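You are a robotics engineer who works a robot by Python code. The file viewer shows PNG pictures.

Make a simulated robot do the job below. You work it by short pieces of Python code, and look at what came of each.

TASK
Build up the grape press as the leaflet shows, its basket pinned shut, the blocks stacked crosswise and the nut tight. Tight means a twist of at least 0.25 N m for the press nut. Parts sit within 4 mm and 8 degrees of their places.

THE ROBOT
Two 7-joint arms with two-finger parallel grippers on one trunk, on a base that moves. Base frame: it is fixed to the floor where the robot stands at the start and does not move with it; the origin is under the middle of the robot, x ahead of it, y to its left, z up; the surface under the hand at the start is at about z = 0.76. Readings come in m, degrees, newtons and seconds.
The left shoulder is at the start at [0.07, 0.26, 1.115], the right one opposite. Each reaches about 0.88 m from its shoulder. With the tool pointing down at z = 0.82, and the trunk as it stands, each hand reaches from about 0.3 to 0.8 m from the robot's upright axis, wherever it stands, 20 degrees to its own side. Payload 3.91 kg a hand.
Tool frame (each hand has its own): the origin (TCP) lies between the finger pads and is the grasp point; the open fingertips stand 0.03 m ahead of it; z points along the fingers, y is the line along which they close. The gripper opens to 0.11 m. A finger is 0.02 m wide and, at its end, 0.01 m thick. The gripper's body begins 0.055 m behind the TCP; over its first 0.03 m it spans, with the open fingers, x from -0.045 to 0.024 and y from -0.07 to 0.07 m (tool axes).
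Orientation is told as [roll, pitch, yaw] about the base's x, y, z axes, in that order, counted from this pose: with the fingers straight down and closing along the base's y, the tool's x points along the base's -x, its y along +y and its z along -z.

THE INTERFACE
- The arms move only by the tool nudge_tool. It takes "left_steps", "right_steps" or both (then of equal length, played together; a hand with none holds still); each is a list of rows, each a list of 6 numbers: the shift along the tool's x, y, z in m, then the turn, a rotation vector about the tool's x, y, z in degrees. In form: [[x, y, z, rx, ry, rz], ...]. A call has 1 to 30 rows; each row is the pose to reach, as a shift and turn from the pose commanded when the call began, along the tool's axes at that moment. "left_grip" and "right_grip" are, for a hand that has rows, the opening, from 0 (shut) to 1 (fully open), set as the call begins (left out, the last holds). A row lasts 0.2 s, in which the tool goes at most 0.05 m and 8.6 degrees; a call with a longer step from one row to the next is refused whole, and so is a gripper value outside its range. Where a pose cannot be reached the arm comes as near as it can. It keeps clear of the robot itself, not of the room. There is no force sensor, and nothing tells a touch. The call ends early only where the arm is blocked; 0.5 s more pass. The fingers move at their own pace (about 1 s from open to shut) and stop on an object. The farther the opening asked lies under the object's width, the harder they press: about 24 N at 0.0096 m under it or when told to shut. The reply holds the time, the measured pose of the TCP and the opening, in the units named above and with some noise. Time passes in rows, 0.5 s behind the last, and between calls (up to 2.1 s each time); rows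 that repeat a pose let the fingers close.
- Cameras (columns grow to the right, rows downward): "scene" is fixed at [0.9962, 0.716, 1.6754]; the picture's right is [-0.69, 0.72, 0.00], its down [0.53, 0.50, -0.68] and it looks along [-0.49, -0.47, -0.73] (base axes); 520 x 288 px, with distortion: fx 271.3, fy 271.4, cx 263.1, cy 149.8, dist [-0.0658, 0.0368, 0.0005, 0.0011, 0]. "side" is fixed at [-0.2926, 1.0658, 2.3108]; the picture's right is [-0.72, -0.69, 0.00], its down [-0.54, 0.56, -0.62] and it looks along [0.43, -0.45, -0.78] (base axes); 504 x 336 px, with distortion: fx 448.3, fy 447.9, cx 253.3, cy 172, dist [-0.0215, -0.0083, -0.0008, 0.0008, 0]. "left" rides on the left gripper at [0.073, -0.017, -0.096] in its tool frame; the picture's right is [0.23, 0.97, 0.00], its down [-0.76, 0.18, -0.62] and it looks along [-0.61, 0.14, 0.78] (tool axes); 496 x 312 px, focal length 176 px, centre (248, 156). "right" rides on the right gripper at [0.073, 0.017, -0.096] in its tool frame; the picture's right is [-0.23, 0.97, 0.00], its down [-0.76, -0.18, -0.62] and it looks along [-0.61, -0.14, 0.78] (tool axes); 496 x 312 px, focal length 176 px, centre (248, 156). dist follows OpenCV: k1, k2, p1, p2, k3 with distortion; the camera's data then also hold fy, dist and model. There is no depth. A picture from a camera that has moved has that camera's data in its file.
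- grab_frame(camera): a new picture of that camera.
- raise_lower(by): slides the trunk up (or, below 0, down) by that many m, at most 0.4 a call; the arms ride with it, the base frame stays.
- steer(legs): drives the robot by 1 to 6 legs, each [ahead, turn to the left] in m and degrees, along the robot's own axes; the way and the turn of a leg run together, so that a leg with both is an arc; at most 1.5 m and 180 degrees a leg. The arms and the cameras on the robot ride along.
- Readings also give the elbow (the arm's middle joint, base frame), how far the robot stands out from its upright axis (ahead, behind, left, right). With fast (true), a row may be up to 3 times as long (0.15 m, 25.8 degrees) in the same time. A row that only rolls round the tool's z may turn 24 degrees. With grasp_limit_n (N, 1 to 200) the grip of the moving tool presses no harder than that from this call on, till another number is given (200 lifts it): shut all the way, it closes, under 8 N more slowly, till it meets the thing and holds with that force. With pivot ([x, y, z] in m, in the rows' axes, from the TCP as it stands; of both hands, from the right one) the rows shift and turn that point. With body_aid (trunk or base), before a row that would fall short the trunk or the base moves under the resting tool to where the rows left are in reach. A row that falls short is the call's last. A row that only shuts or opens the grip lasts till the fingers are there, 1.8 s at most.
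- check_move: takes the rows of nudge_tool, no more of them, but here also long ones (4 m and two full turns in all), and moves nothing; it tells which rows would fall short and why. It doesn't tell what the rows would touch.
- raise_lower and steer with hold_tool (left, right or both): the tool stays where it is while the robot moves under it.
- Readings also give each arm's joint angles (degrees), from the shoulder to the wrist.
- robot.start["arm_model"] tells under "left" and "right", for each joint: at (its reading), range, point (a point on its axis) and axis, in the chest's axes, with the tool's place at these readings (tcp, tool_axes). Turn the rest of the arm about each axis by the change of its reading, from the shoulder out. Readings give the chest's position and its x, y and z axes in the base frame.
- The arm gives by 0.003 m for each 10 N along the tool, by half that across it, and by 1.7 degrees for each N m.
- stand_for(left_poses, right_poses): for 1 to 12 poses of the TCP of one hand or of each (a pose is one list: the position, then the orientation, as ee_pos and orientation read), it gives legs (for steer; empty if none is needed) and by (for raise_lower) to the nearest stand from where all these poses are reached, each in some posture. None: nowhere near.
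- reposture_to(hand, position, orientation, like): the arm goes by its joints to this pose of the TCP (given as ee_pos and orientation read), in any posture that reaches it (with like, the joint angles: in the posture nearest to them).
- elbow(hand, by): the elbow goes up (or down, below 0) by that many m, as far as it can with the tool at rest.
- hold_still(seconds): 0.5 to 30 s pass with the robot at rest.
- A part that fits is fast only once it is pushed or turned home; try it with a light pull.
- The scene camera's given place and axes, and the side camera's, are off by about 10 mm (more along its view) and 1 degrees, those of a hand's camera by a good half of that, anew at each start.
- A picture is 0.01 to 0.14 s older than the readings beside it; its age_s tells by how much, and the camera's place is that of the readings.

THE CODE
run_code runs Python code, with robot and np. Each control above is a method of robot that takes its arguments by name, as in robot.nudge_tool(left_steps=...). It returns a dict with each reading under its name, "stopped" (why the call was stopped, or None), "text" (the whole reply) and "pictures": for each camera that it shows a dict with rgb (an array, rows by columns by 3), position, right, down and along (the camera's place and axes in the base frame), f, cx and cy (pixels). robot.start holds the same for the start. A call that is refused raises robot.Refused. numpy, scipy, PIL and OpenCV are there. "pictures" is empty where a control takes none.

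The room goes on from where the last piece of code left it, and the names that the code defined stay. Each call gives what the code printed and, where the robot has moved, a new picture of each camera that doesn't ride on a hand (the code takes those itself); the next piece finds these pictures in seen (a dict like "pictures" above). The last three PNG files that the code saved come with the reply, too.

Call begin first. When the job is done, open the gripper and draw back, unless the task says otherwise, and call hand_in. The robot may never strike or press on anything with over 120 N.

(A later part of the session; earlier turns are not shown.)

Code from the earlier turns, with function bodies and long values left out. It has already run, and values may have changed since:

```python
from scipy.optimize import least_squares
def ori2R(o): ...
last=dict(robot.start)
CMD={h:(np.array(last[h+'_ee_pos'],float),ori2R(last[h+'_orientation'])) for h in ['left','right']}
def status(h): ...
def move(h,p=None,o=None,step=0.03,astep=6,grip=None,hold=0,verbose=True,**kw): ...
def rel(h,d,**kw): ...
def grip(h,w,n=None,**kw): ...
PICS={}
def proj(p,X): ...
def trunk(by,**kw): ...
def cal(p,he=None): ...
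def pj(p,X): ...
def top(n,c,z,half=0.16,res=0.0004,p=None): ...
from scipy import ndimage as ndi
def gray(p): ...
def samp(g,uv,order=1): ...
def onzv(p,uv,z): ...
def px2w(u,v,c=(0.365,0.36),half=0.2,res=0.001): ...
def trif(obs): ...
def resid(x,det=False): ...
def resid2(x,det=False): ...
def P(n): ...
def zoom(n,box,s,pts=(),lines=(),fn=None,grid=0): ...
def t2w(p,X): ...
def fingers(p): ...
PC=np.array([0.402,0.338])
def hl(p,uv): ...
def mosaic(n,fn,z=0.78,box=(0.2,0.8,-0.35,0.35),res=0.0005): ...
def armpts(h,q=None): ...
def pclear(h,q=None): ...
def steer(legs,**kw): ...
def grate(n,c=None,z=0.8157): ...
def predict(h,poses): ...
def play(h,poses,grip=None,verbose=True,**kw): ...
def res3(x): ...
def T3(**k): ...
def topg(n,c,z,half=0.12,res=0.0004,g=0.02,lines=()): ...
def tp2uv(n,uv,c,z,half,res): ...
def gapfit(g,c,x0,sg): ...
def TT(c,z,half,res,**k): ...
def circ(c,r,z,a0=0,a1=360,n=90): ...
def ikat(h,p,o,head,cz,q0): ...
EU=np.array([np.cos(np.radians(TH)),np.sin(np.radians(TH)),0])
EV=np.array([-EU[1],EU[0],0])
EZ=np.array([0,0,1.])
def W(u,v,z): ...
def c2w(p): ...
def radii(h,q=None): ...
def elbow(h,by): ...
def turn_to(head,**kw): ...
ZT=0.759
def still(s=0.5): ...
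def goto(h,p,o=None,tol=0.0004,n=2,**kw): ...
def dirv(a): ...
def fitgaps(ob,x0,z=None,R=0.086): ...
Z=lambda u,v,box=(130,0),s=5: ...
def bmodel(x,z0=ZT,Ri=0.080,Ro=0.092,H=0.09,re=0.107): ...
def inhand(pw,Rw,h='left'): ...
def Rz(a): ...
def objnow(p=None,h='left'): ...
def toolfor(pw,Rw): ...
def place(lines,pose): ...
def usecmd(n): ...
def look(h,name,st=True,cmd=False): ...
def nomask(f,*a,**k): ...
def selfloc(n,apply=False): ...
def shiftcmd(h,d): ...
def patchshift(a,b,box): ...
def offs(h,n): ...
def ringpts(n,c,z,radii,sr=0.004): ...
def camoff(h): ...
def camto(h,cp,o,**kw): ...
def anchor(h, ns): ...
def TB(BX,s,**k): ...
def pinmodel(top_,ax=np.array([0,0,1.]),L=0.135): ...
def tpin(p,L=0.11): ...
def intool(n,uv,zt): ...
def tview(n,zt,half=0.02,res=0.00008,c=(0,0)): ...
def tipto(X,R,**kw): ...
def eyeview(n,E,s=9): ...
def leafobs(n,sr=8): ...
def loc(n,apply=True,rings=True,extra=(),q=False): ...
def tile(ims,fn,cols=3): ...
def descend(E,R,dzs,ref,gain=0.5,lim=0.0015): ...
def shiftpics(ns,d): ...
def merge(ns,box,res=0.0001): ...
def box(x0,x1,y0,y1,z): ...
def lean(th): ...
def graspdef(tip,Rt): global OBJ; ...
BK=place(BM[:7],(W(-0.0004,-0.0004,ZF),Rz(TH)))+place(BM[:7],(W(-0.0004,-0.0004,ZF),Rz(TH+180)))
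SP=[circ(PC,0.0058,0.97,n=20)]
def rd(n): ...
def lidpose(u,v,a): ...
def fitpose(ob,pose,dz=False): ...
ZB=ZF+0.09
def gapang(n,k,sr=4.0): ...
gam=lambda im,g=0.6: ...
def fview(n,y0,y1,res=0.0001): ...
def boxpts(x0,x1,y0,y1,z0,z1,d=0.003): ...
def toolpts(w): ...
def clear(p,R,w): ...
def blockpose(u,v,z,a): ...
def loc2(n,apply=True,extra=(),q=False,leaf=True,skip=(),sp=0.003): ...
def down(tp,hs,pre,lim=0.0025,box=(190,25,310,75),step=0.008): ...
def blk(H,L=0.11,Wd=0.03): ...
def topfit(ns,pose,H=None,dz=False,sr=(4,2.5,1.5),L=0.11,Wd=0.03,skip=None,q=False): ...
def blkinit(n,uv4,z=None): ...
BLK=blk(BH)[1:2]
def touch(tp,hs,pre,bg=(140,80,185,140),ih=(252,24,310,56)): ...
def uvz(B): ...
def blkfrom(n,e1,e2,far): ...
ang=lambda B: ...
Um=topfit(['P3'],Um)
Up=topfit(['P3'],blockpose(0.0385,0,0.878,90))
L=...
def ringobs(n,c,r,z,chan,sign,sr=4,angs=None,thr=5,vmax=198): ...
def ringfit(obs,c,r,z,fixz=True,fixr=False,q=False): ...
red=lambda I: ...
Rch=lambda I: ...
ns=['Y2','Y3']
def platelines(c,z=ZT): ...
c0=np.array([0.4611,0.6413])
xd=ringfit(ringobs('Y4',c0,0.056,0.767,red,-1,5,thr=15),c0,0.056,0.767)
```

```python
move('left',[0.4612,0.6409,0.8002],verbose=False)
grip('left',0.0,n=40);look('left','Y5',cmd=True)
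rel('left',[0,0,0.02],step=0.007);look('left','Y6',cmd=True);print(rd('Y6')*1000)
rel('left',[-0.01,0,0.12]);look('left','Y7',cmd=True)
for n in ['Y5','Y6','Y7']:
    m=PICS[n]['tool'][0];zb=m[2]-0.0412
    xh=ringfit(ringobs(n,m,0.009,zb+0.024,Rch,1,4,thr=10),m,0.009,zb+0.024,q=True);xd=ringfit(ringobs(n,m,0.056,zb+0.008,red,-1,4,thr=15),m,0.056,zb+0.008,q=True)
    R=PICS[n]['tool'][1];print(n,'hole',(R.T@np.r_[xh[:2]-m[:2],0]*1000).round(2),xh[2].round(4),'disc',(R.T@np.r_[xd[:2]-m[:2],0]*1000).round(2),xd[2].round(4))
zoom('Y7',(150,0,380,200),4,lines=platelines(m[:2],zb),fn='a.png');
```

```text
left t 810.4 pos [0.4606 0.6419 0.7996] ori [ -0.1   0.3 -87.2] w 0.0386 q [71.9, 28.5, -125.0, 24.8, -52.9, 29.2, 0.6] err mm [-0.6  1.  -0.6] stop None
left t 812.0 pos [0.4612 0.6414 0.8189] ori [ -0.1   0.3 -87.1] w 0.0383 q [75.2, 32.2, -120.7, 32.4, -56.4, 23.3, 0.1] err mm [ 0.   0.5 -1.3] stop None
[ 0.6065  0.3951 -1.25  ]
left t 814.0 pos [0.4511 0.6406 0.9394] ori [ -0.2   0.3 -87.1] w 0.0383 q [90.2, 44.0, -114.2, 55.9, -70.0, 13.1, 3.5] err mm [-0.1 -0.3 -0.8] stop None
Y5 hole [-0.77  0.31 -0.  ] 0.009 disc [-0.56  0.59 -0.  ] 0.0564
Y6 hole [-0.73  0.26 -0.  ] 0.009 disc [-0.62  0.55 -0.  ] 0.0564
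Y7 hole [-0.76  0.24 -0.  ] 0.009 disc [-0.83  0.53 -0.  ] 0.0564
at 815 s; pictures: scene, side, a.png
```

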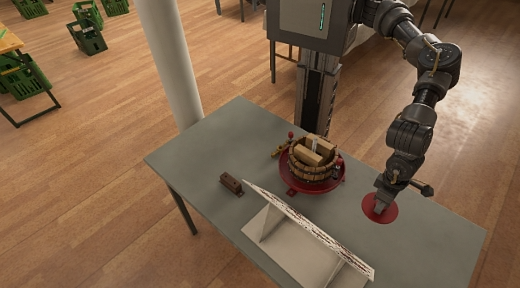

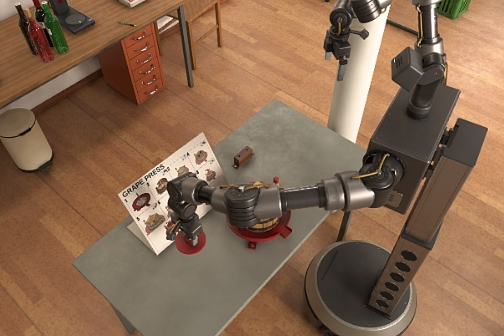

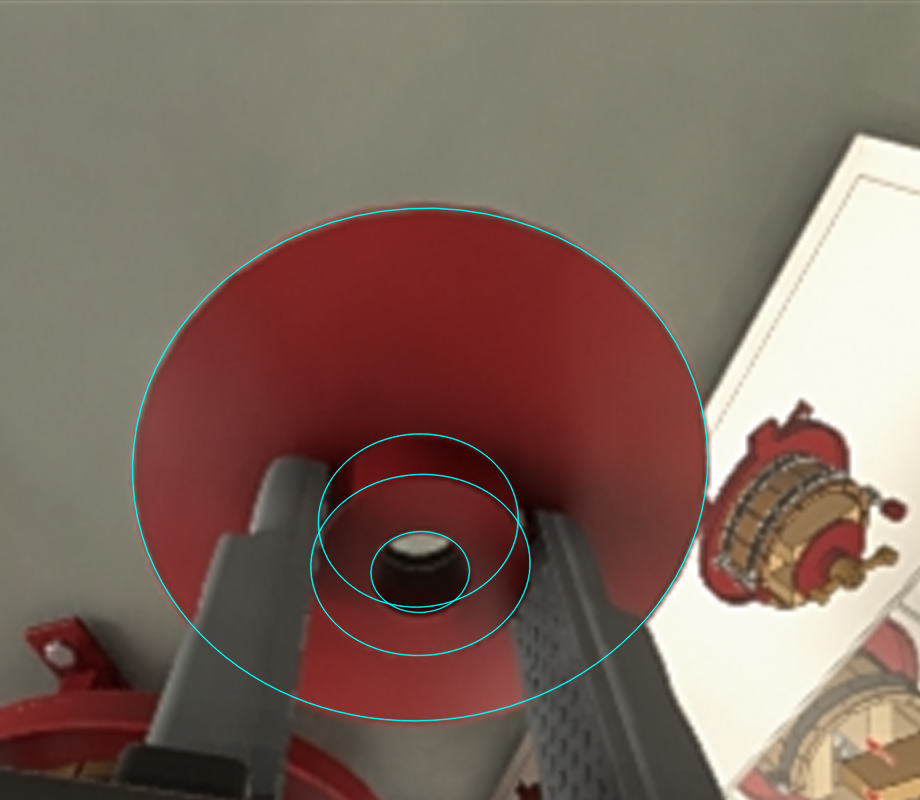

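```python
move('left',[0.43,0.58,0.96]);trunk(0.11);status('left')
move('left',[0.33,0.335,1.06],[0,0,-87])
move('left',[0.33,0.325,1.03],[0,0,-87]);look('left','Z0');look('left','Z0b');anchor('left',['Z0','Z0b'])
x=loc2('Z0',apply=False)
UP=place(BLK,Um)+place(BLK,Up)
zoom('Z0',(130,0,430,210),4,lines=BK+SP+UP,fn='a.png');
```

```text
left t 815.6 pos [0.4297 0.5817 0.959 ] ori [ -0.1   0.3 -87.1] w 0.0383 q [93.5, 49.3, -110.8, 78.1, -73.0, 5.7, 18.5] err mm [-0.3  1.7 -1. ] stop None
chest [0.0024, 0.0021, 1.3972] None
left t 817.6 pos [0.4313 0.5814 1.0679] ori [ -0.2   0.3 -87.1] w 0.0383 q [93.7, 49.1, -111.8, 77.9, -72.2, 6.1, 18.6] err mm [0. 0. 0.] stop None
left t 820.0 pos [0.3301 0.3335 1.0622] ori [  0.1   0.  -86.9] w 0.0383 q [94.1, 36.8, -113.9, 128.1, -70.8, -10.6, 78.2] err mm [ 0.1 -1.5  2.2] stop None
left t 820.9 pos [0.3305 0.3234 1.0305] ori [  0.1   0.  -86.9] w 0.0383 q [89.5, 34.8, -114.7, 125.1, -69.3, -14.6, 77.1] err mm [ 0.5 -1.6  0.5] stop None
anchor [-0.04 -1.35  1.25] [ 0.01 -0.13  0.09] sd [0.44 0.4  0.4 ]
Z0 true-assumed mm [ 0.36 -0.11 -0.47] deg [-0.22  0.03  0.05] n 13 gaps [3, 4, 6, 7, 8, 9] [-0.8 -0.6 -0.   0.4 -0.  -0.2]
at 822 s; pictures: scene, side, a.png
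```

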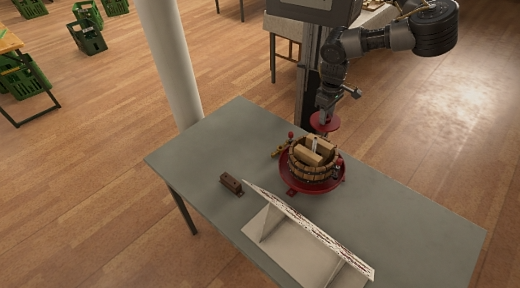

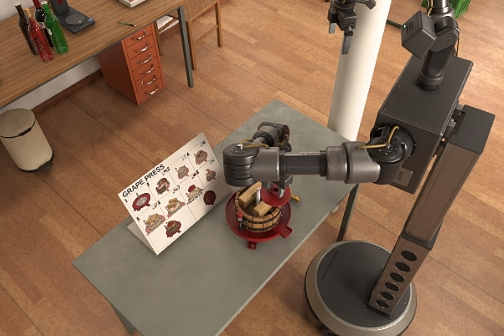

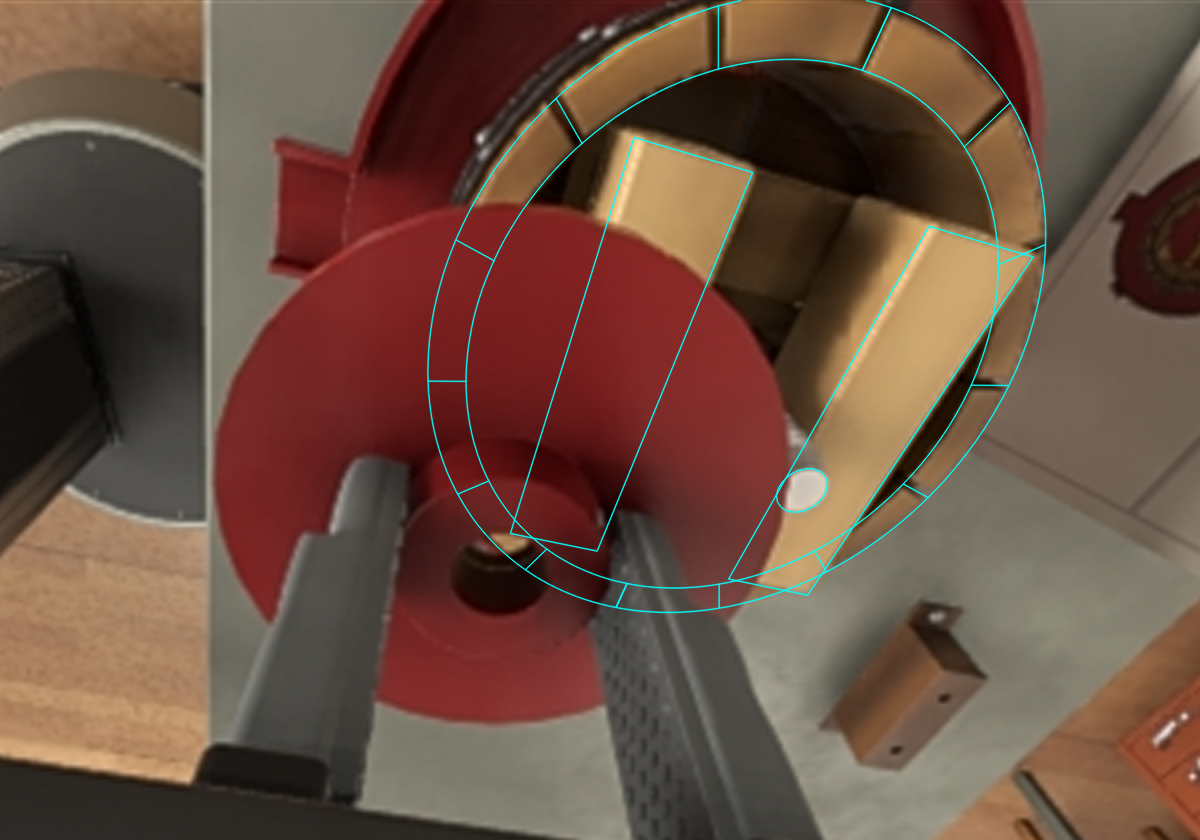

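```python
Rp=ori2R([0,0,-87]);off=Rp@np.array([-0.0005,0.0003,0.0412]);tp=(np.r_[PC,0.922]-off,Rp);print(tp[0])
move('left',tp[0]+[0,0,0.068],Rp,step=0.02)
move('left',tp[0]+[0,0,0.053],Rp,step=0.008);look('left','Z1',cmd=True);x=loc2('Z1',apply=False);print(rd('Z1')*1000)
zoom('Z1',(130,0,430,210),4,lines=BK+SP+UP,fn='a.png');
```

```text
[0.4017 0.3385 0.9632]
left t 823.1 pos [0.4024 0.3381 1.0311] ori [  0.   -0.1 -86.9] w 0.0383 q [90.8, 32.3, -113.5, 109.6, -67.8, -7.1, 65.1] err mm [ 0.7 -0.4 -0.1] stop None
left t 824.0 pos [0.4011 0.3374 1.0157] ori [  0.1   0.  -86.9] w 0.0383 q [88.9, 32.0, -114.0, 108.1, -66.7, -8.5, 63.9] err mm [-0.6 -1.1 -0.5] stop None
Z1 true-assumed mm [-0.12 -0.26 -0.78] deg [-0.12 -0.    0.07] n 18 gaps [4, 5, 6, 9, 10, 11] [-0.3 -0.2  0.1  0.  -0.  -0.2]
[-0.5178 -0.6385 -0.25  ]
at 825 s; pictures: scene, side, a.png
```

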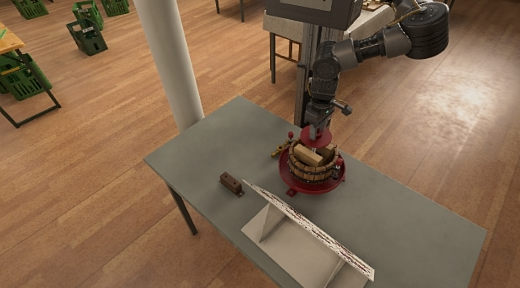

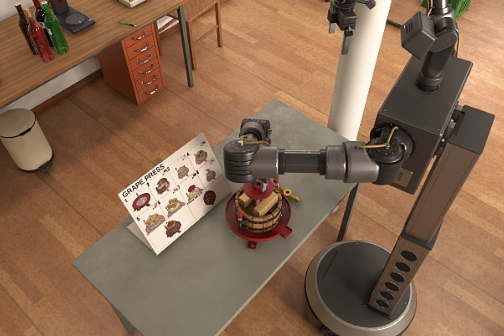

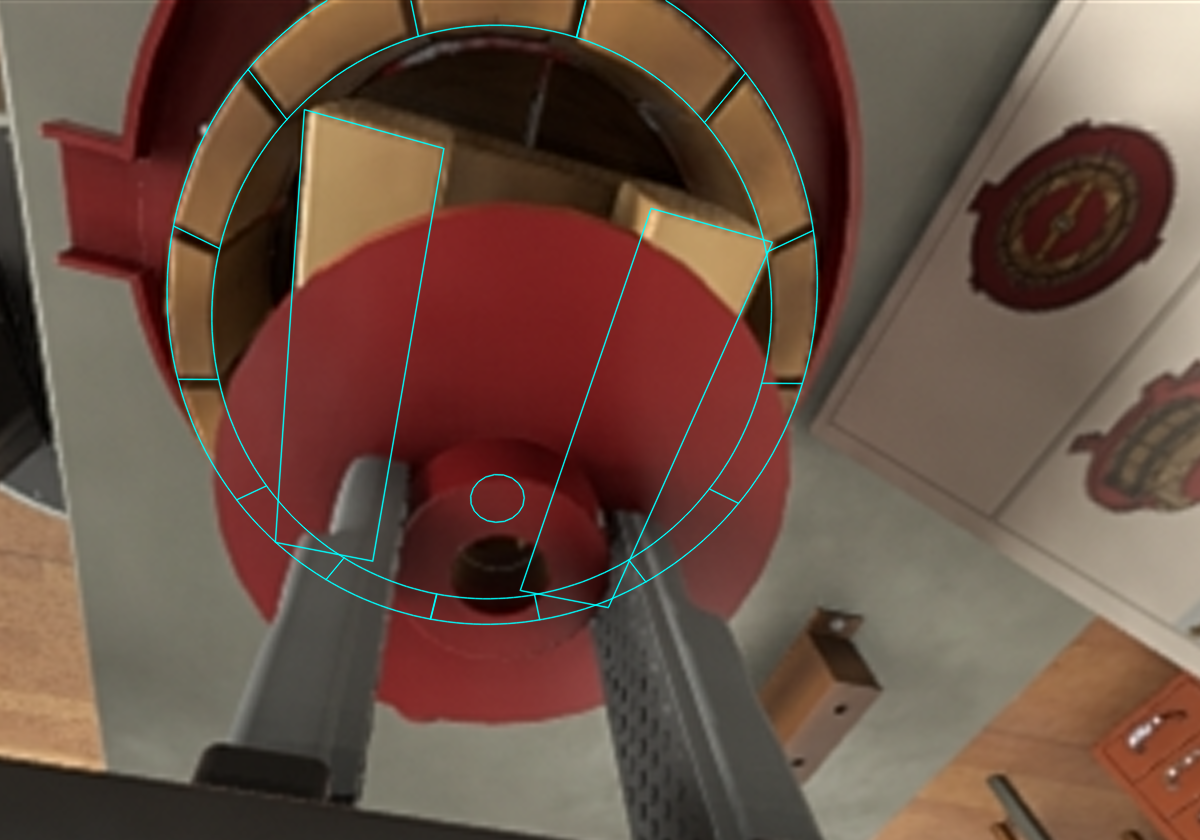

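```python
def down2(tp,hs,pre,lim=0.003,ih=(225,42,290,62),bg=(165,15,215,70)):
    ns=[]
    for i,hh in enumerate(hs):
        move('left',tp[0]+[0,0,hh],tp[1],step=0.004,verbose=False)
        n=pre+str(i);look('left',n,cmd=True);ns.append(n);r=rd(n)
        print(n,hh,'rd',(r*1000).round(1),'inhand',patchshift(ns[0],n,ih),'bg',patchshift(ns[max(i-1,0)],n,bg),'w',last['left_gripper_width'])
        if r[2]>lim or np.abs(r[:2]).max()>0.003: print('contact?');break
    return ns
ns=down2(tp,[0.049,0.045,0.041,0.036,0.030,0.022,0.014],'AA')
zoom(ns[-1],(130,0,430,210),4,lines=BK+SP+UP,fn='a.png');
```

```text
AA0 0.049 rd [-0.5  0.5  0. ] inhand [-0.07 -0.02  1.  ] bg [0.01 0.01 1.  ] w 0.0383
AA1 0.045 rd [-0.   0.3 -0.4] inhand [0.51 0.01 0.98] bg [-0.49 -0.1   0.96] w 0.0383
AA2 0.041 rd [-0.4 -0.5 -0.8] inhand [0.82 0.26 0.97] bg [-1.16  0.24  0.98] w 0.0383
AA3 0.036 rd [ 0.7  0.3 -0.5] inhand [1.19 0.64 0.94] bg [-1.86  0.79  0.98] w 0.0383
AA4 0.03 rd [ 0.2 -0.3  0.1] inhand [0.04 0.35 0.92] bg [-1.58  0.87  0.95] w 0.0383
AA5 0.022 rd [ 0.1  0.3 -0.2] inhand [-4.04  1.52  0.87] bg [-2.47  0.76  0.94] w 0.0383
AA6 0.014 rd [-0.9 -0.9 -0.5] inhand [-2.86  1.18  0.86] bg [-2.27  0.22  0.96] w 0.0383
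at 833 s; pictures: scene, side, a.png
```

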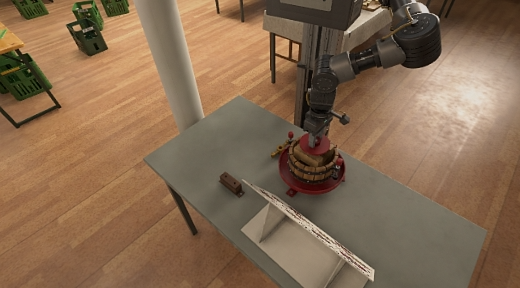

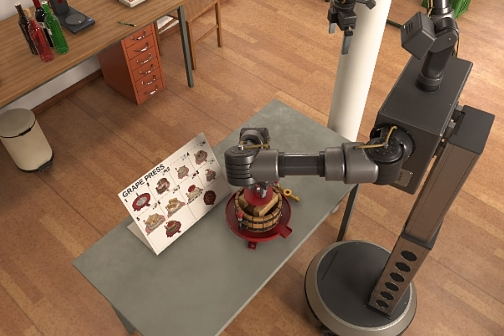

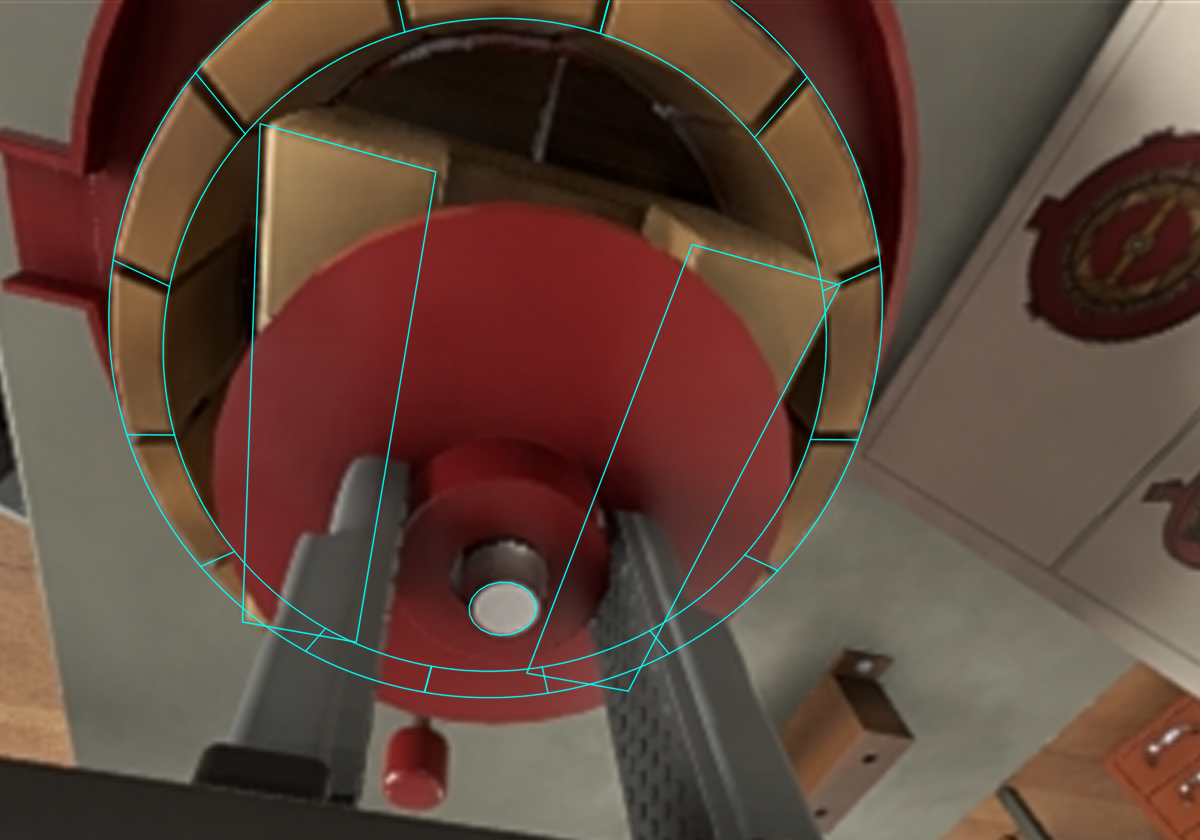

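```python
ns=down2(tp,[0.008,0.004,0.002,0.0,-0.002,-0.004,-0.006],'AB',lim=0.0022)
zoom(ns[-1],(130,0,430,210),4,lines=BK+SP+UP,fn='a.png');
```

```text
AB0 0.008 rd [0.4 0.  0.1] inhand [-0.01 -0.    1.  ] bg [0. 0. 1.] w 0.0383
AB1 0.004 rd [0.7 0.  1. ] inhand [-0.91  0.3   0.99] bg [-1.91  0.77  0.99] w 0.0383
AB2 0.002 rd [-0.6  0.2  0.3] inhand [-0.57  0.29  0.98] bg [-0.57  0.17  0.98] w 0.0383
AB3 0.0 rd [ 0.9 -0.3  0.5] inhand [-0.42  0.33  0.98] bg [-0.31 -0.04  0.99] w 0.0383
AB4 -0.002 rd [ 0.8 -0.4  2.4] inhand [-0.4   0.29  0.98] bg [ 0.02 -0.03  1.  ] w 0.0383
contact?
at 839 s; pictures: scene, side, a.png
```

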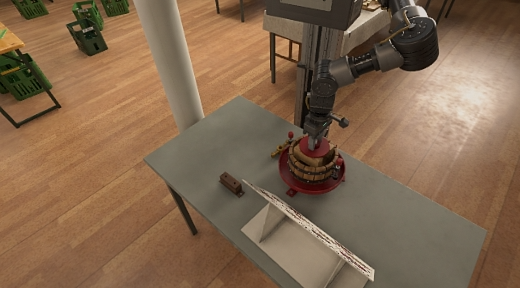

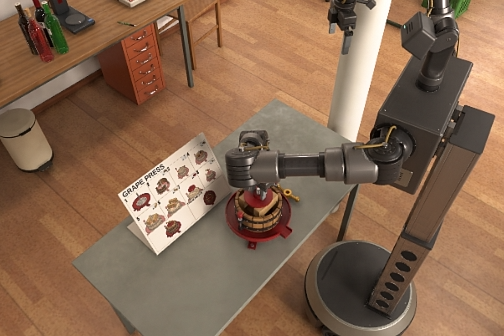

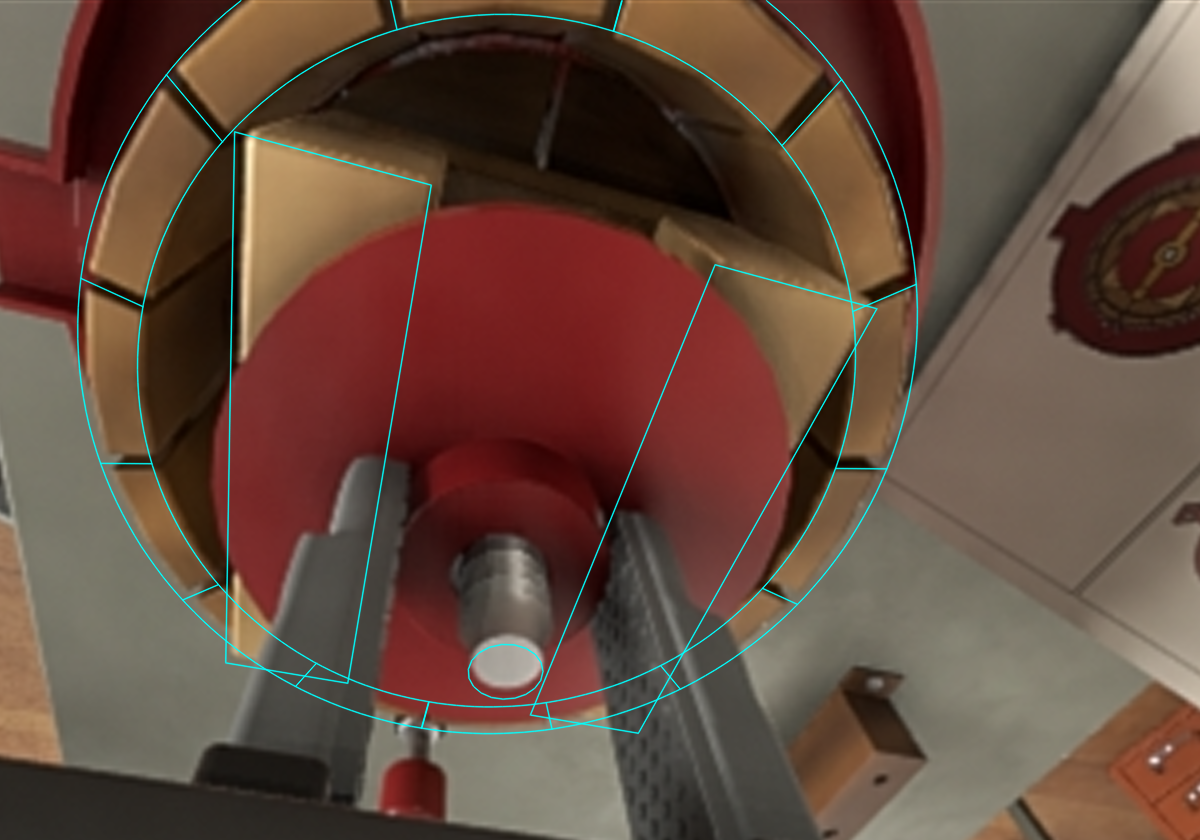

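```python
move('left',tp[0]+[0,0,0.0],tp[1],verbose=False)
grip('left',0.06)
move('left',tp[0]+[0,0,0.02],tp[1],step=0.007,verbose=False);look('left','AC0',cmd=True)
move('left',tp[0]+[0,0,0.08],tp[1],step=0.02,grip=0.9);look('left','AC1',cmd=True);loc2('AC1')
xd=ringfit(ringobs('AC1',PC,0.056,0.93,red,-1,4,thr=15),PC,0.056,0.93)
move('left',[0.40,0.17,1.04],[0,0,-87])
move('left',[0.395,0.15,0.90],[0,0,-87],grip=0.05/0.11);look('left','AC2',cmd=True)
tile([zoom('AC1',(150,0,380,200),3.8,lines=platelines(PC,0.922)+SP),zoom('AC2',(150,0,380,200),3.8)],'a.png',2)
```

```text
left t 839.7 pos [0.4019 0.3384 0.9634] ori [ -0.1   0.  -87. ] w 0.0595 q [83.0, 30.6, -115.9, 102.1, -62.2, -11.8, 59.3] err mm [ 0.2 -0.1  0.2] stop None
left t 842.3 pos [0.4006 0.3382 1.0436] ori [  0.    0.  -86.9] w 0.0985 q [92.3, 32.6, -113.1, 110.8, -68.7, -5.9, 66.0] err mm [-1.1 -0.3  0.4] stop None
AC1 true-assumed mm [-0.58 -1.17 -0.07] deg [-0.02  0.07  0.09] n 17 gaps [0, 2, 3, 4, 5, 6, 9, 10, 11, 12, 13] [ 0.4 -0.2 -0.2 -0.3 -0.1  0.1 -0.  -0.  -0.4 -0.6  0. ]
c [0.4013 0.3373] r 0.0562 z 0.93 n 45 mad 0.21
left t 845.3 pos [0.4026 0.1676 1.0388] ori [ -0.1   0.  -87. ] w 0.0985 q [90.2, 8.3, -110.9, 108.2, -70.0, -6.2, 88.0] err mm [ 2.6 -2.4 -1.2] stop None
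left t 846.9 pos [0.3965 0.1487 0.8995] ori [ -0.2   0.  -86.9] w 0.0499 q [74.7, 3.1, -118.7, 90.7, -60.5, -15.5, 76.7] err mm [ 1.5 -1.3 -0.5] stop None
at 847 s; pictures: scene, side, a.png
```

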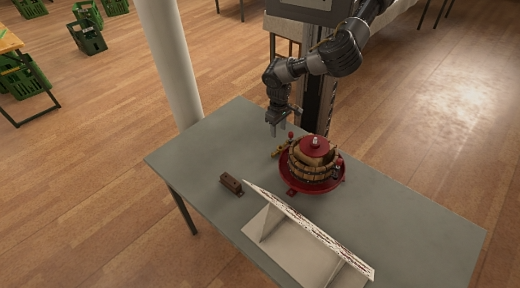

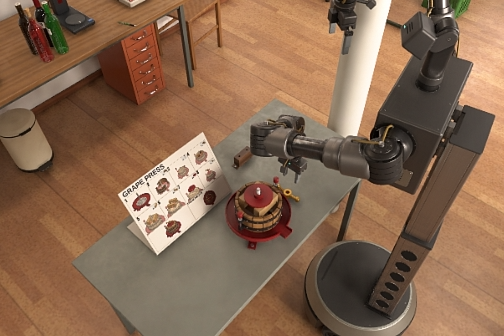

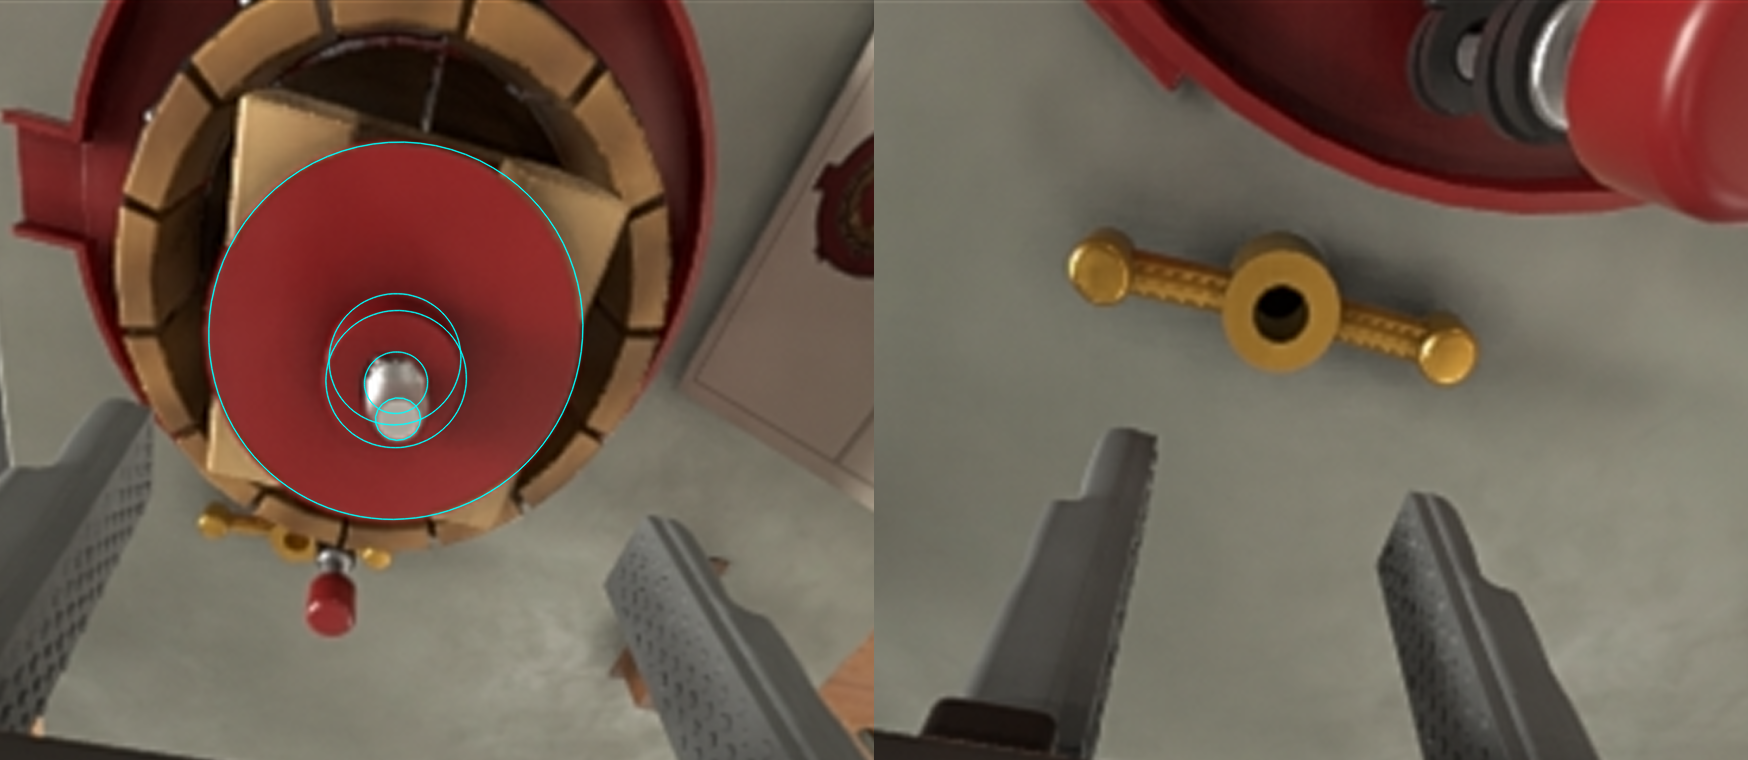

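```python
move('left',[0.39,0.11,0.96],[0,0,-87])
move('left',[0.37,0.10,0.95],[0,10,-176.3]);look('left','AD0',cmd=True)
move('left',[0.36,0.13,0.88],[0,20,-176.3]);look('left','AD1',cmd=True)
ims=[]
for n in ['AC2','AD0','AD1']:
    c=proj(P(n),[0.395,0.164,0.78])[0];b=(int(c[0])-62,int(c[1])-62,int(c[0])+62,int(c[1])+62);print(n,b)
    ims.append(zoom(n,b,5,grid=10))
tile(ims,'a.png',3)
```

```text
left t 848.3 pos [0.3905 0.1092 0.9596] ori [ -0.1   0.  -86.9] w 0.0499 q [80.2, -1.1, -114.4, 96.9, -67.0, -12.5, 87.0] err mm [ 0.5 -0.8 -0.4] stop None
left t 851.8 pos [0.3716 0.0985 0.95  ] ori [   0.    10.  -176.4] w 0.0499 q [84.0, -7.5, -126.1, 105.3, -59.0, -24.4, 11.0] err mm [ 1.6 -1.5  0. ] stop None
left t 853.3 pos [0.3616 0.1282 0.8802] ori [   0.    19.9 -176.2] w 0.0499 q [69.7, -0.5, -125.8, 102.2, -59.7, -47.0, 2.2] err mm [ 1.6 -1.8  0.2] stop None
AC2 (194, 19, 318, 143)
AD0 (145, 8, 269, 132)
AD1 (163, 28, 287, 152)
at 854 s; pictures: scene, side, a.png
```

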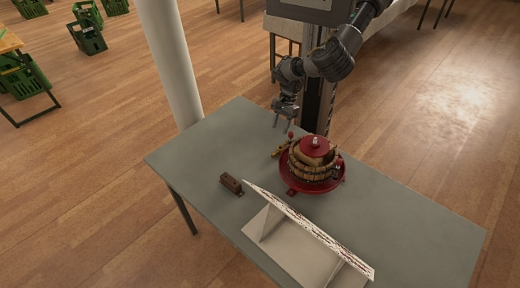

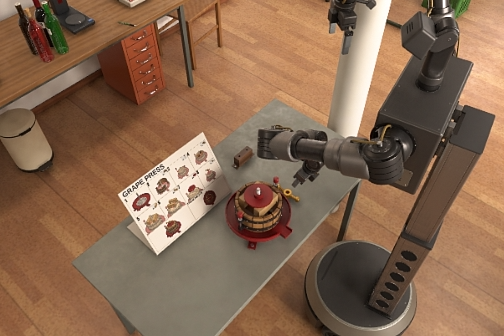

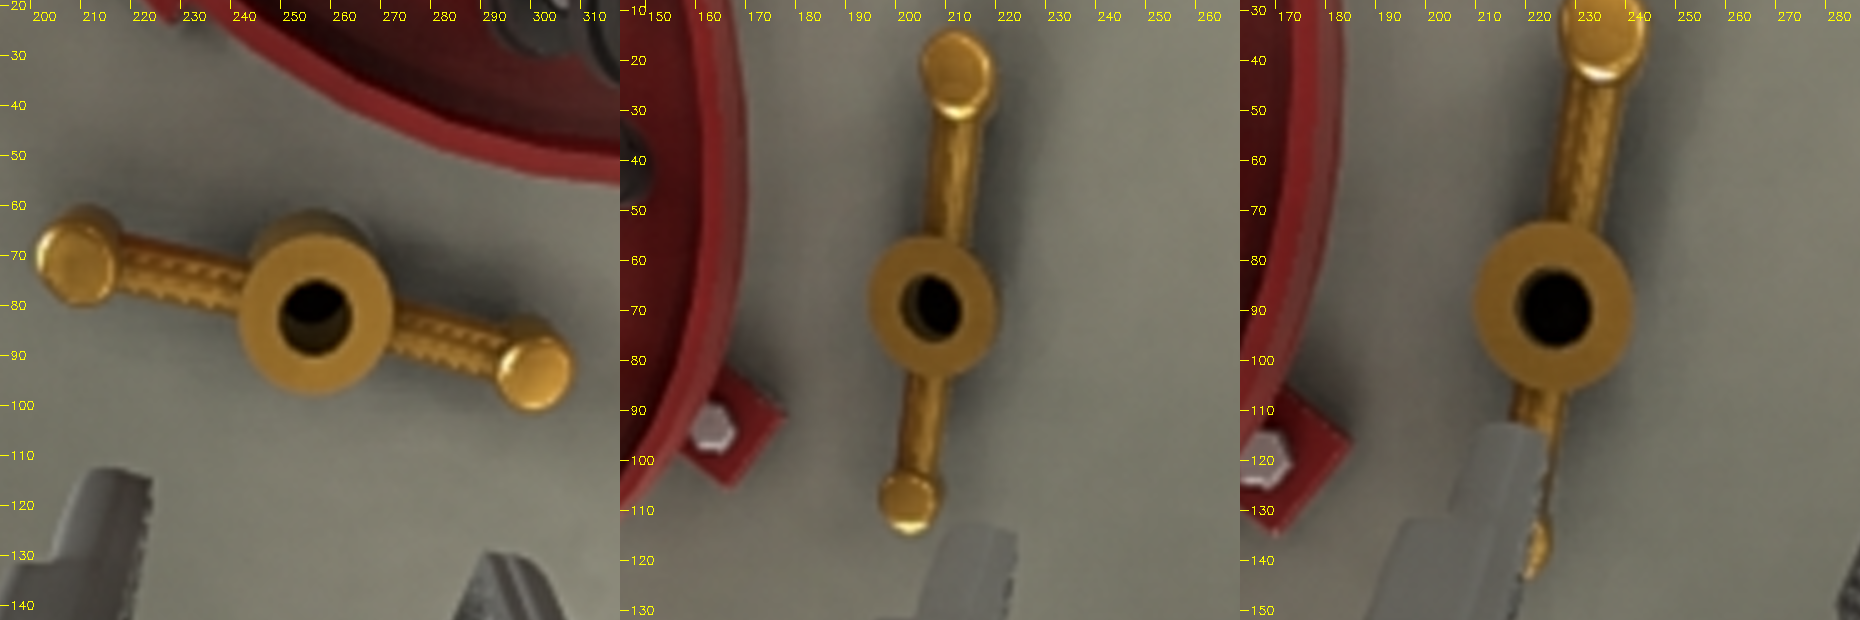

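```python
def tr(obs):
    f=least_squares(lambda X:np.ravel([pj(P(n),X)[0]-uv for n,uv in obs]),[0.395,0.164,0.78],x_scale=0.001);print(f.x.round(4),f.fun.round(1));return f.x
hb=tr([('AC2',(257.2,82.8)),('AD0',(207.4,69.4)),('AD1',(225.6,89.4))])
kf=tr([('AC2',(301,93.6)),('AD0',(212,22.4)),('AD1',(235.4,35))])
kn=tr([('AC2',(209.2,71.6)),('AD0',(202.6,108.6))])
for z in (0.769,0.772,0.775,0.778):
    print(z,onzv(P('AC2'),np.array([(230,74),(283,86.4)]),z)[:,:2].round(4).tolist(),onzv(P('AD0'),np.array([(205.4,93),(211.4,43)]),z)[:,:2].round(4).tolist())
yel=lambda I:I[...,0]-I[...,2]
for n in ['AC2','AD0','AD1']:
    ringfit(ringobs(n,hb,0.008,hb[2],Rch,1,3,thr=10),hb,0.008,hb[2]);ringfit(ringobs(n,hb,0.0165,hb[2],yel,-1,3,thr=15),hb,0.0165,hb[2])
```

```text
[0.3962 0.164  0.7824] [ 0.2  0.1  0.3  0.  -0.3  0.1]
[0.4482 0.1673 0.7841] [-0.2  0.   0.8  0.5 -0.7 -0.6]
[0.3426 0.1612 0.7852] [ 0. -0.  0.  0.]
0.769 [[0.3641, 0.1608], [0.4291, 0.1653]] [[0.3621, 0.1634], [0.4277, 0.1672]]
0.772 [[0.3642, 0.1616], [0.4283, 0.166]] [[0.3628, 0.163], [0.4276, 0.1667]]
0.775 [[0.3643, 0.1624], [0.4275, 0.1668]] [[0.3634, 0.1626], [0.4276, 0.1663]]
0.778 [[0.3643, 0.1632], [0.4267, 0.1675]] [[0.3641, 0.1622], [0.4275, 0.1658]]
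c [0.3957 0.1639] r 0.0082 z 0.7824 n 45 mad 0.11
c [0.3958 0.1642] r 0.0173 z 0.7824 n 37 mad 0.08
c [0.3955 0.1648] r 0.0081 z 0.7824 n 45 mad 0.13
c [0.3957 0.1643] r 0.0172 z 0.7824 n 36 mad 0.1
c [0.3962 0.1635] r 0.0081 z 0.7824 n 45 mad 0.14
c [0.3963 0.1634] r 0.0172 z 0.7824 n 38 mad 0.08
at 854 s; pictures: none, as the robot has not moved
```

```python
NA=3.3;NC=np.array([0.3960,0.1638]);e=np.array([np.cos(np.radians(NA)),np.sin(np.radians(NA)),0])
Rw=ori2R([0,15,-177.5]);tip=np.r_[NC,0.7672]-0.0295*e;pw=tip-0.03*Rw[:,2]
def clear2(p,R,w):
    out={}
    for k,X in toolpts(w).items():
        X=(p+X@R.T-np.r_[PC,0])@np.c_[EU,EV,EZ];r=np.hypot(X[:,0],X[:,1])
        cyl=lambda r,R_,zt: np.hypot(np.maximum(r-R_,0),np.maximum(X[:,2]-zt,0))+np.minimum(np.maximum(r-R_,X[:,2]-zt),0)
        out[k+'-basket']=cyl(r,0.097,ZB).min();out[k+'-tray']=cyl(r,0.131,0.827).min();out[k+'-pin']=cyl(np.hypot(X[:,0],np.abs(X[:,1])-0.107),0.013,0.928).min();out[k+'-table']=X[:,2].min()-ZT
    return {k:round(v*1000,1) for k,v in out.items() if v<0.025}
print(pw,clear2(pw,Rw,0.026))
move('left',pw+[0,-0.012,0.07],Rw,grip=0.028/0.11)
ns=[]
for i,d in enumerate([[0,-0.004,0.05],[0,0,0.035],[0,0,0.02]]):
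    move('left',pw+d,Rw,step=0.006,verbose=False);n='AE%d'%i;look('left',n,cmd=True);print(n,(rd(n)*1000).round(1));ns.append(n)
    if np.abs(rd(n)).max()>0.0035: break
def nutlines(c,a,z=ZT):
    e=np.array([np.cos(np.radians(a)),np.sin(np.radians(a))]);f=np.array([-e[1],e[0]]);c=np.array(c[:2])
    return [circ(c,0.017,z+0.024),circ(c,0.008,z+0.024),circ(c+0.053*e,0.008,z+0.0255),circ(c-0.053*e,0.008,z+0.0255)]
ringfit(ringobs(n,NC,0.008,0.783,Rch,1,4,thr=10),NC,0.008,0.783)
zoom(n,(130,0,380,210),4,lines=nutlines(NC,NA),fn='a.png');
```

```text
[0.3588 0.1618 0.7962] {'fing-tray': np.float64(20.7), 'fing-table': np.float64(4.6), 'body-basket': np.float64(14.3), 'body-tray': np.float64(17.0), 'cam-pin': np.float64(12.2)}
left t 855.0 pos [0.3602 0.1488 0.8655] ori [  -0.1   15.1 -177.3] w 0.0277 q [69.7, 3.1, -126.3, 100.4, -54.5, -41.4, -6.0] err mm [ 1.4 -1.  -0.7] stop None
AE0 [ 1.2 -1.  -0.5]
AE1 [ 0.8 -1.1  0.1]
AE2 [ 0.8 -0.2 -0.2]
c [0.3962 0.1627] r 0.0084 z 0.783 n 45 mad 0.07
at 860 s; pictures: scene, side, a.png
```

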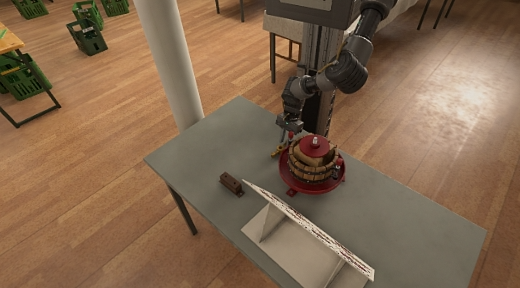

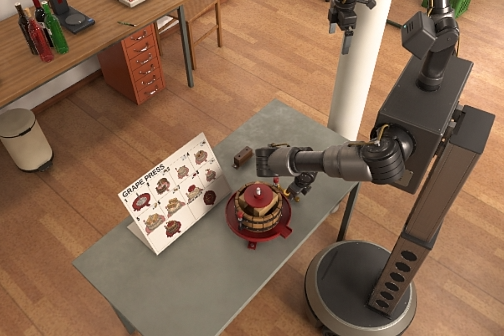

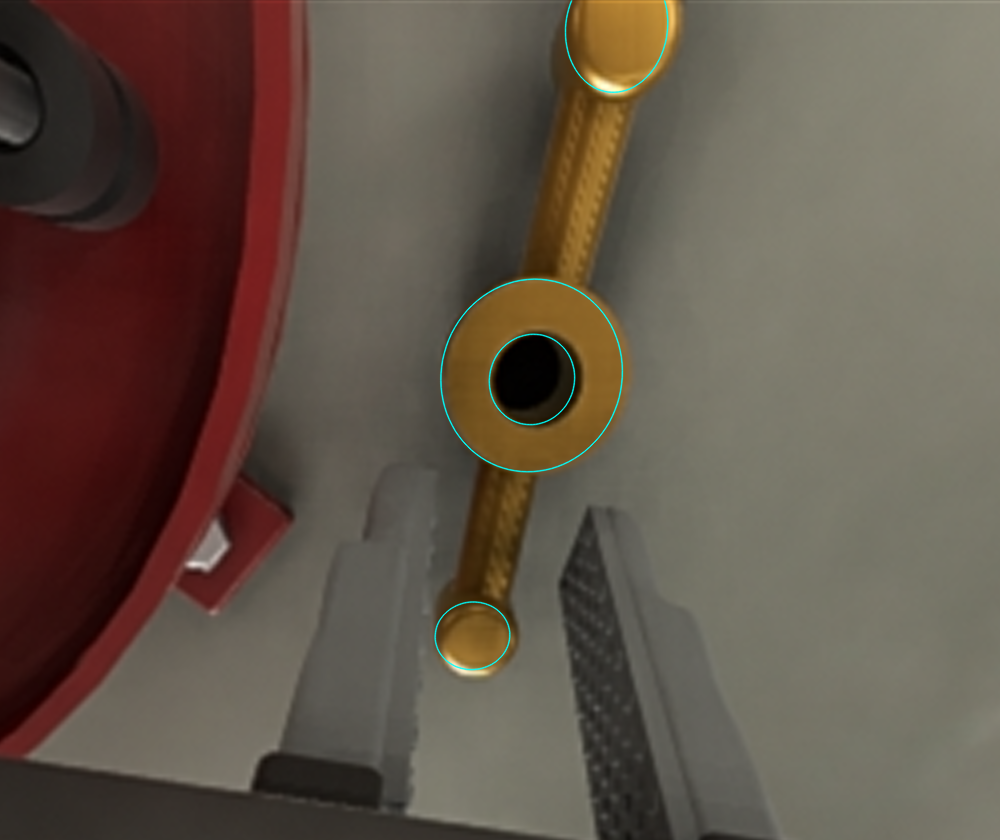

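```python
pw2=pw+[0.0002,-0.0010,0]
move('left',pw2+[0,0,0.008],Rw,step=0.005,verbose=False);move('left',pw2,Rw,step=0.004,verbose=False);look('left','AF0',cmd=True);print(rd('AF0')*1000)
assert np.abs(rd('AF0')).max()<0.003
grip('left',0.0,n=30);look('left','AF1',cmd=True)
rel('left',[0,0,0.003],verbose=False)
rel('left',[0,-0.02,0],step=0.005,verbose=False);look('left','AF2',cmd=True)
tile([zoom(n,(150,0,380,200),3.6) for n in ('AF1','AF2')],'a.png',2)
```

```text
[ 1.5101 -0.1079 -0.6796]
left t 863.0 pos [0.3612 0.1602 0.7946] ori [   0.    15.1 -177.2] w 0.0126 q [59.3, 6.9, -124.0, 88.0, -43.7, -43.1, -25.1] err mm [ 2.2 -0.6 -1.6] stop None
at 866 s; pictures: scene, side, a.png
```

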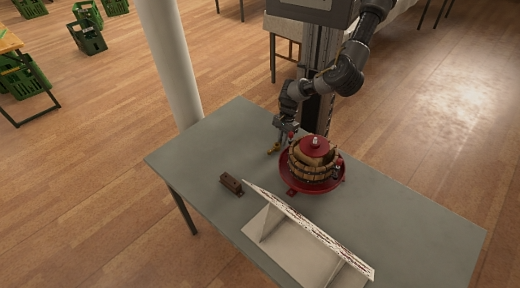

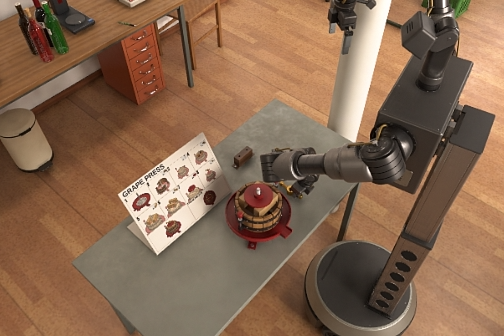

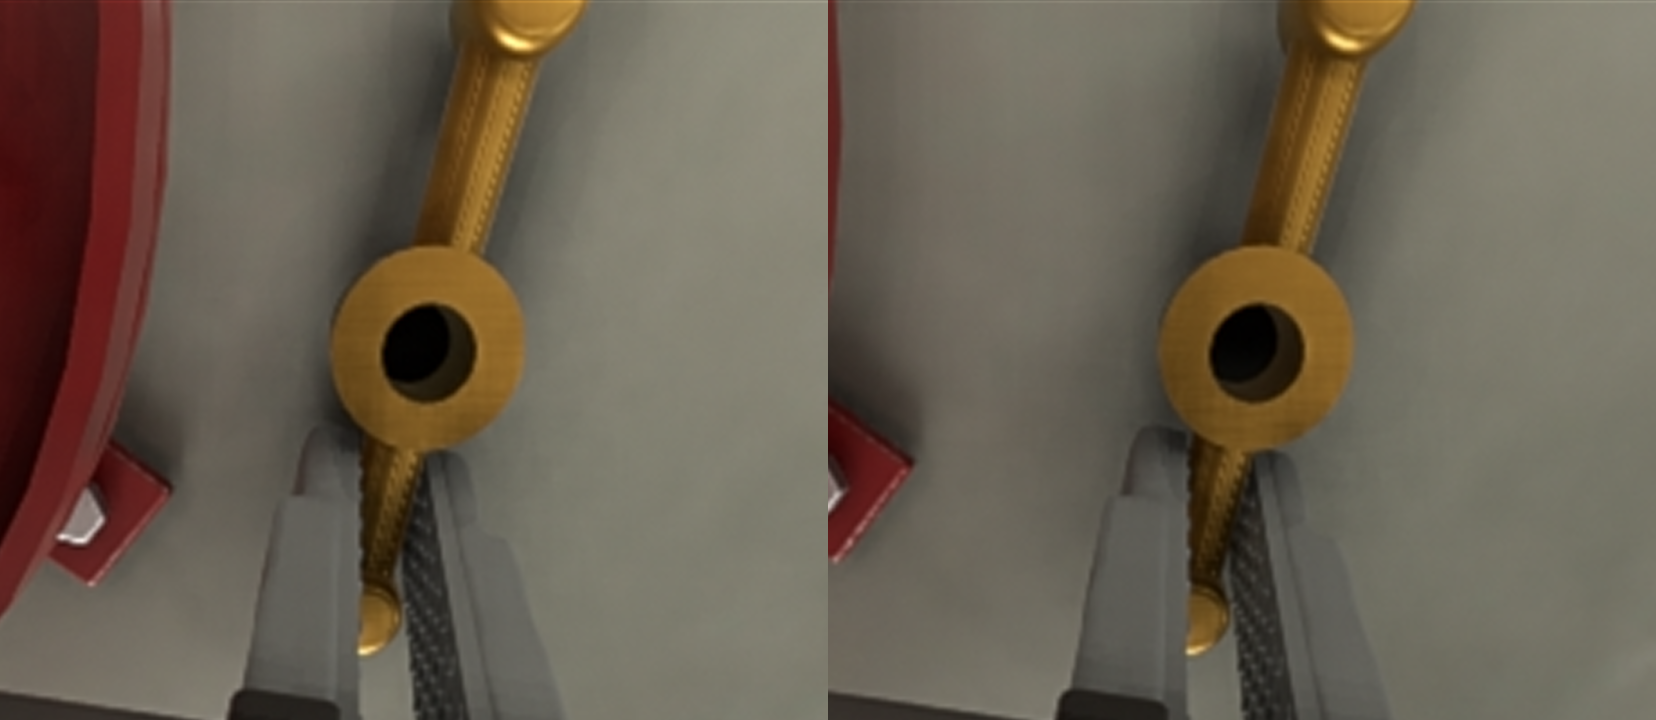

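```python
rel('left',[0,-0.045,0],step=0.007,verbose=False)
rel('left',[0,0,-0.003],verbose=False);grip('left',0.028)
rel('left',[0,0,0.04],step=0.008,verbose=False)
NC=np.array([0.3962,0.1627-0.065])
move('left',[*NC,0.85],[0,0,-177],grip=0.05/0.11);look('left','AG0',cmd=True)
x1=ringfit(ringobs('AG0',NC,0.008,0.783,Rch,1,5,thr=10),NC,0.008,0.783);NC=x1[:2]
move('left',[*NC,0.82],[0,0,-177],step=0.01);look('left','AG1',cmd=True)
x1=ringfit(ringobs('AG1',NC,0.008,0.783,Rch,1,4,thr=10),NC,0.008,0.783);x2=ringfit(ringobs('AG1',NC,0.017,0.783,yel,-1,3,thr=15),NC,0.017,0.783)
print(clear2(np.r_[NC,0.792],CMD['left'][1],0.05))
tile([zoom(n,(150,0,380,200),3.6,lines=nutlines(NC,3.0)) for n in ('AG0','AG1')],'a.png',2)
```

```text
left t 869.1 pos [0.3597 0.0954 0.7955] ori [   0.1   14.8 -177.4] w 0.0282 q [56.2, -1.4, -120.4, 81.8, -50.1, -43.6, -21.2] err mm [ 0.7 -0.4 -0.7] stop None
left t 871.8 pos [0.3975 0.0956 0.8506] ori [   0.1    0.  -176.9] w 0.0505 q [62.7, -2.8, -110.4, 75.0, -64.6, -21.5, -22.7] err mm [ 1.3 -2.1  0.6] stop None
c [0.3949 0.0963] r 0.0083 z 0.783 n 45 mad 0.08
left t 873.4 pos [0.3972 0.095  0.8204] ori [   0.     0.  -176.9] w 0.0505 q [59.8, -4.1, -112.4, 69.0, -60.7, -21.3, -26.9] err mm [ 2.3 -1.3  0.4] stop None
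c [0.3946 0.0964] r 0.0085 z 0.783 n 45 mad 0.1
c [0.3947 0.0966] r 0.0173 z 0.783 n 35 mad 0.06
{'fing-table': np.float64(2.0)}
at 874 s; pictures: scene, side, a.png
```

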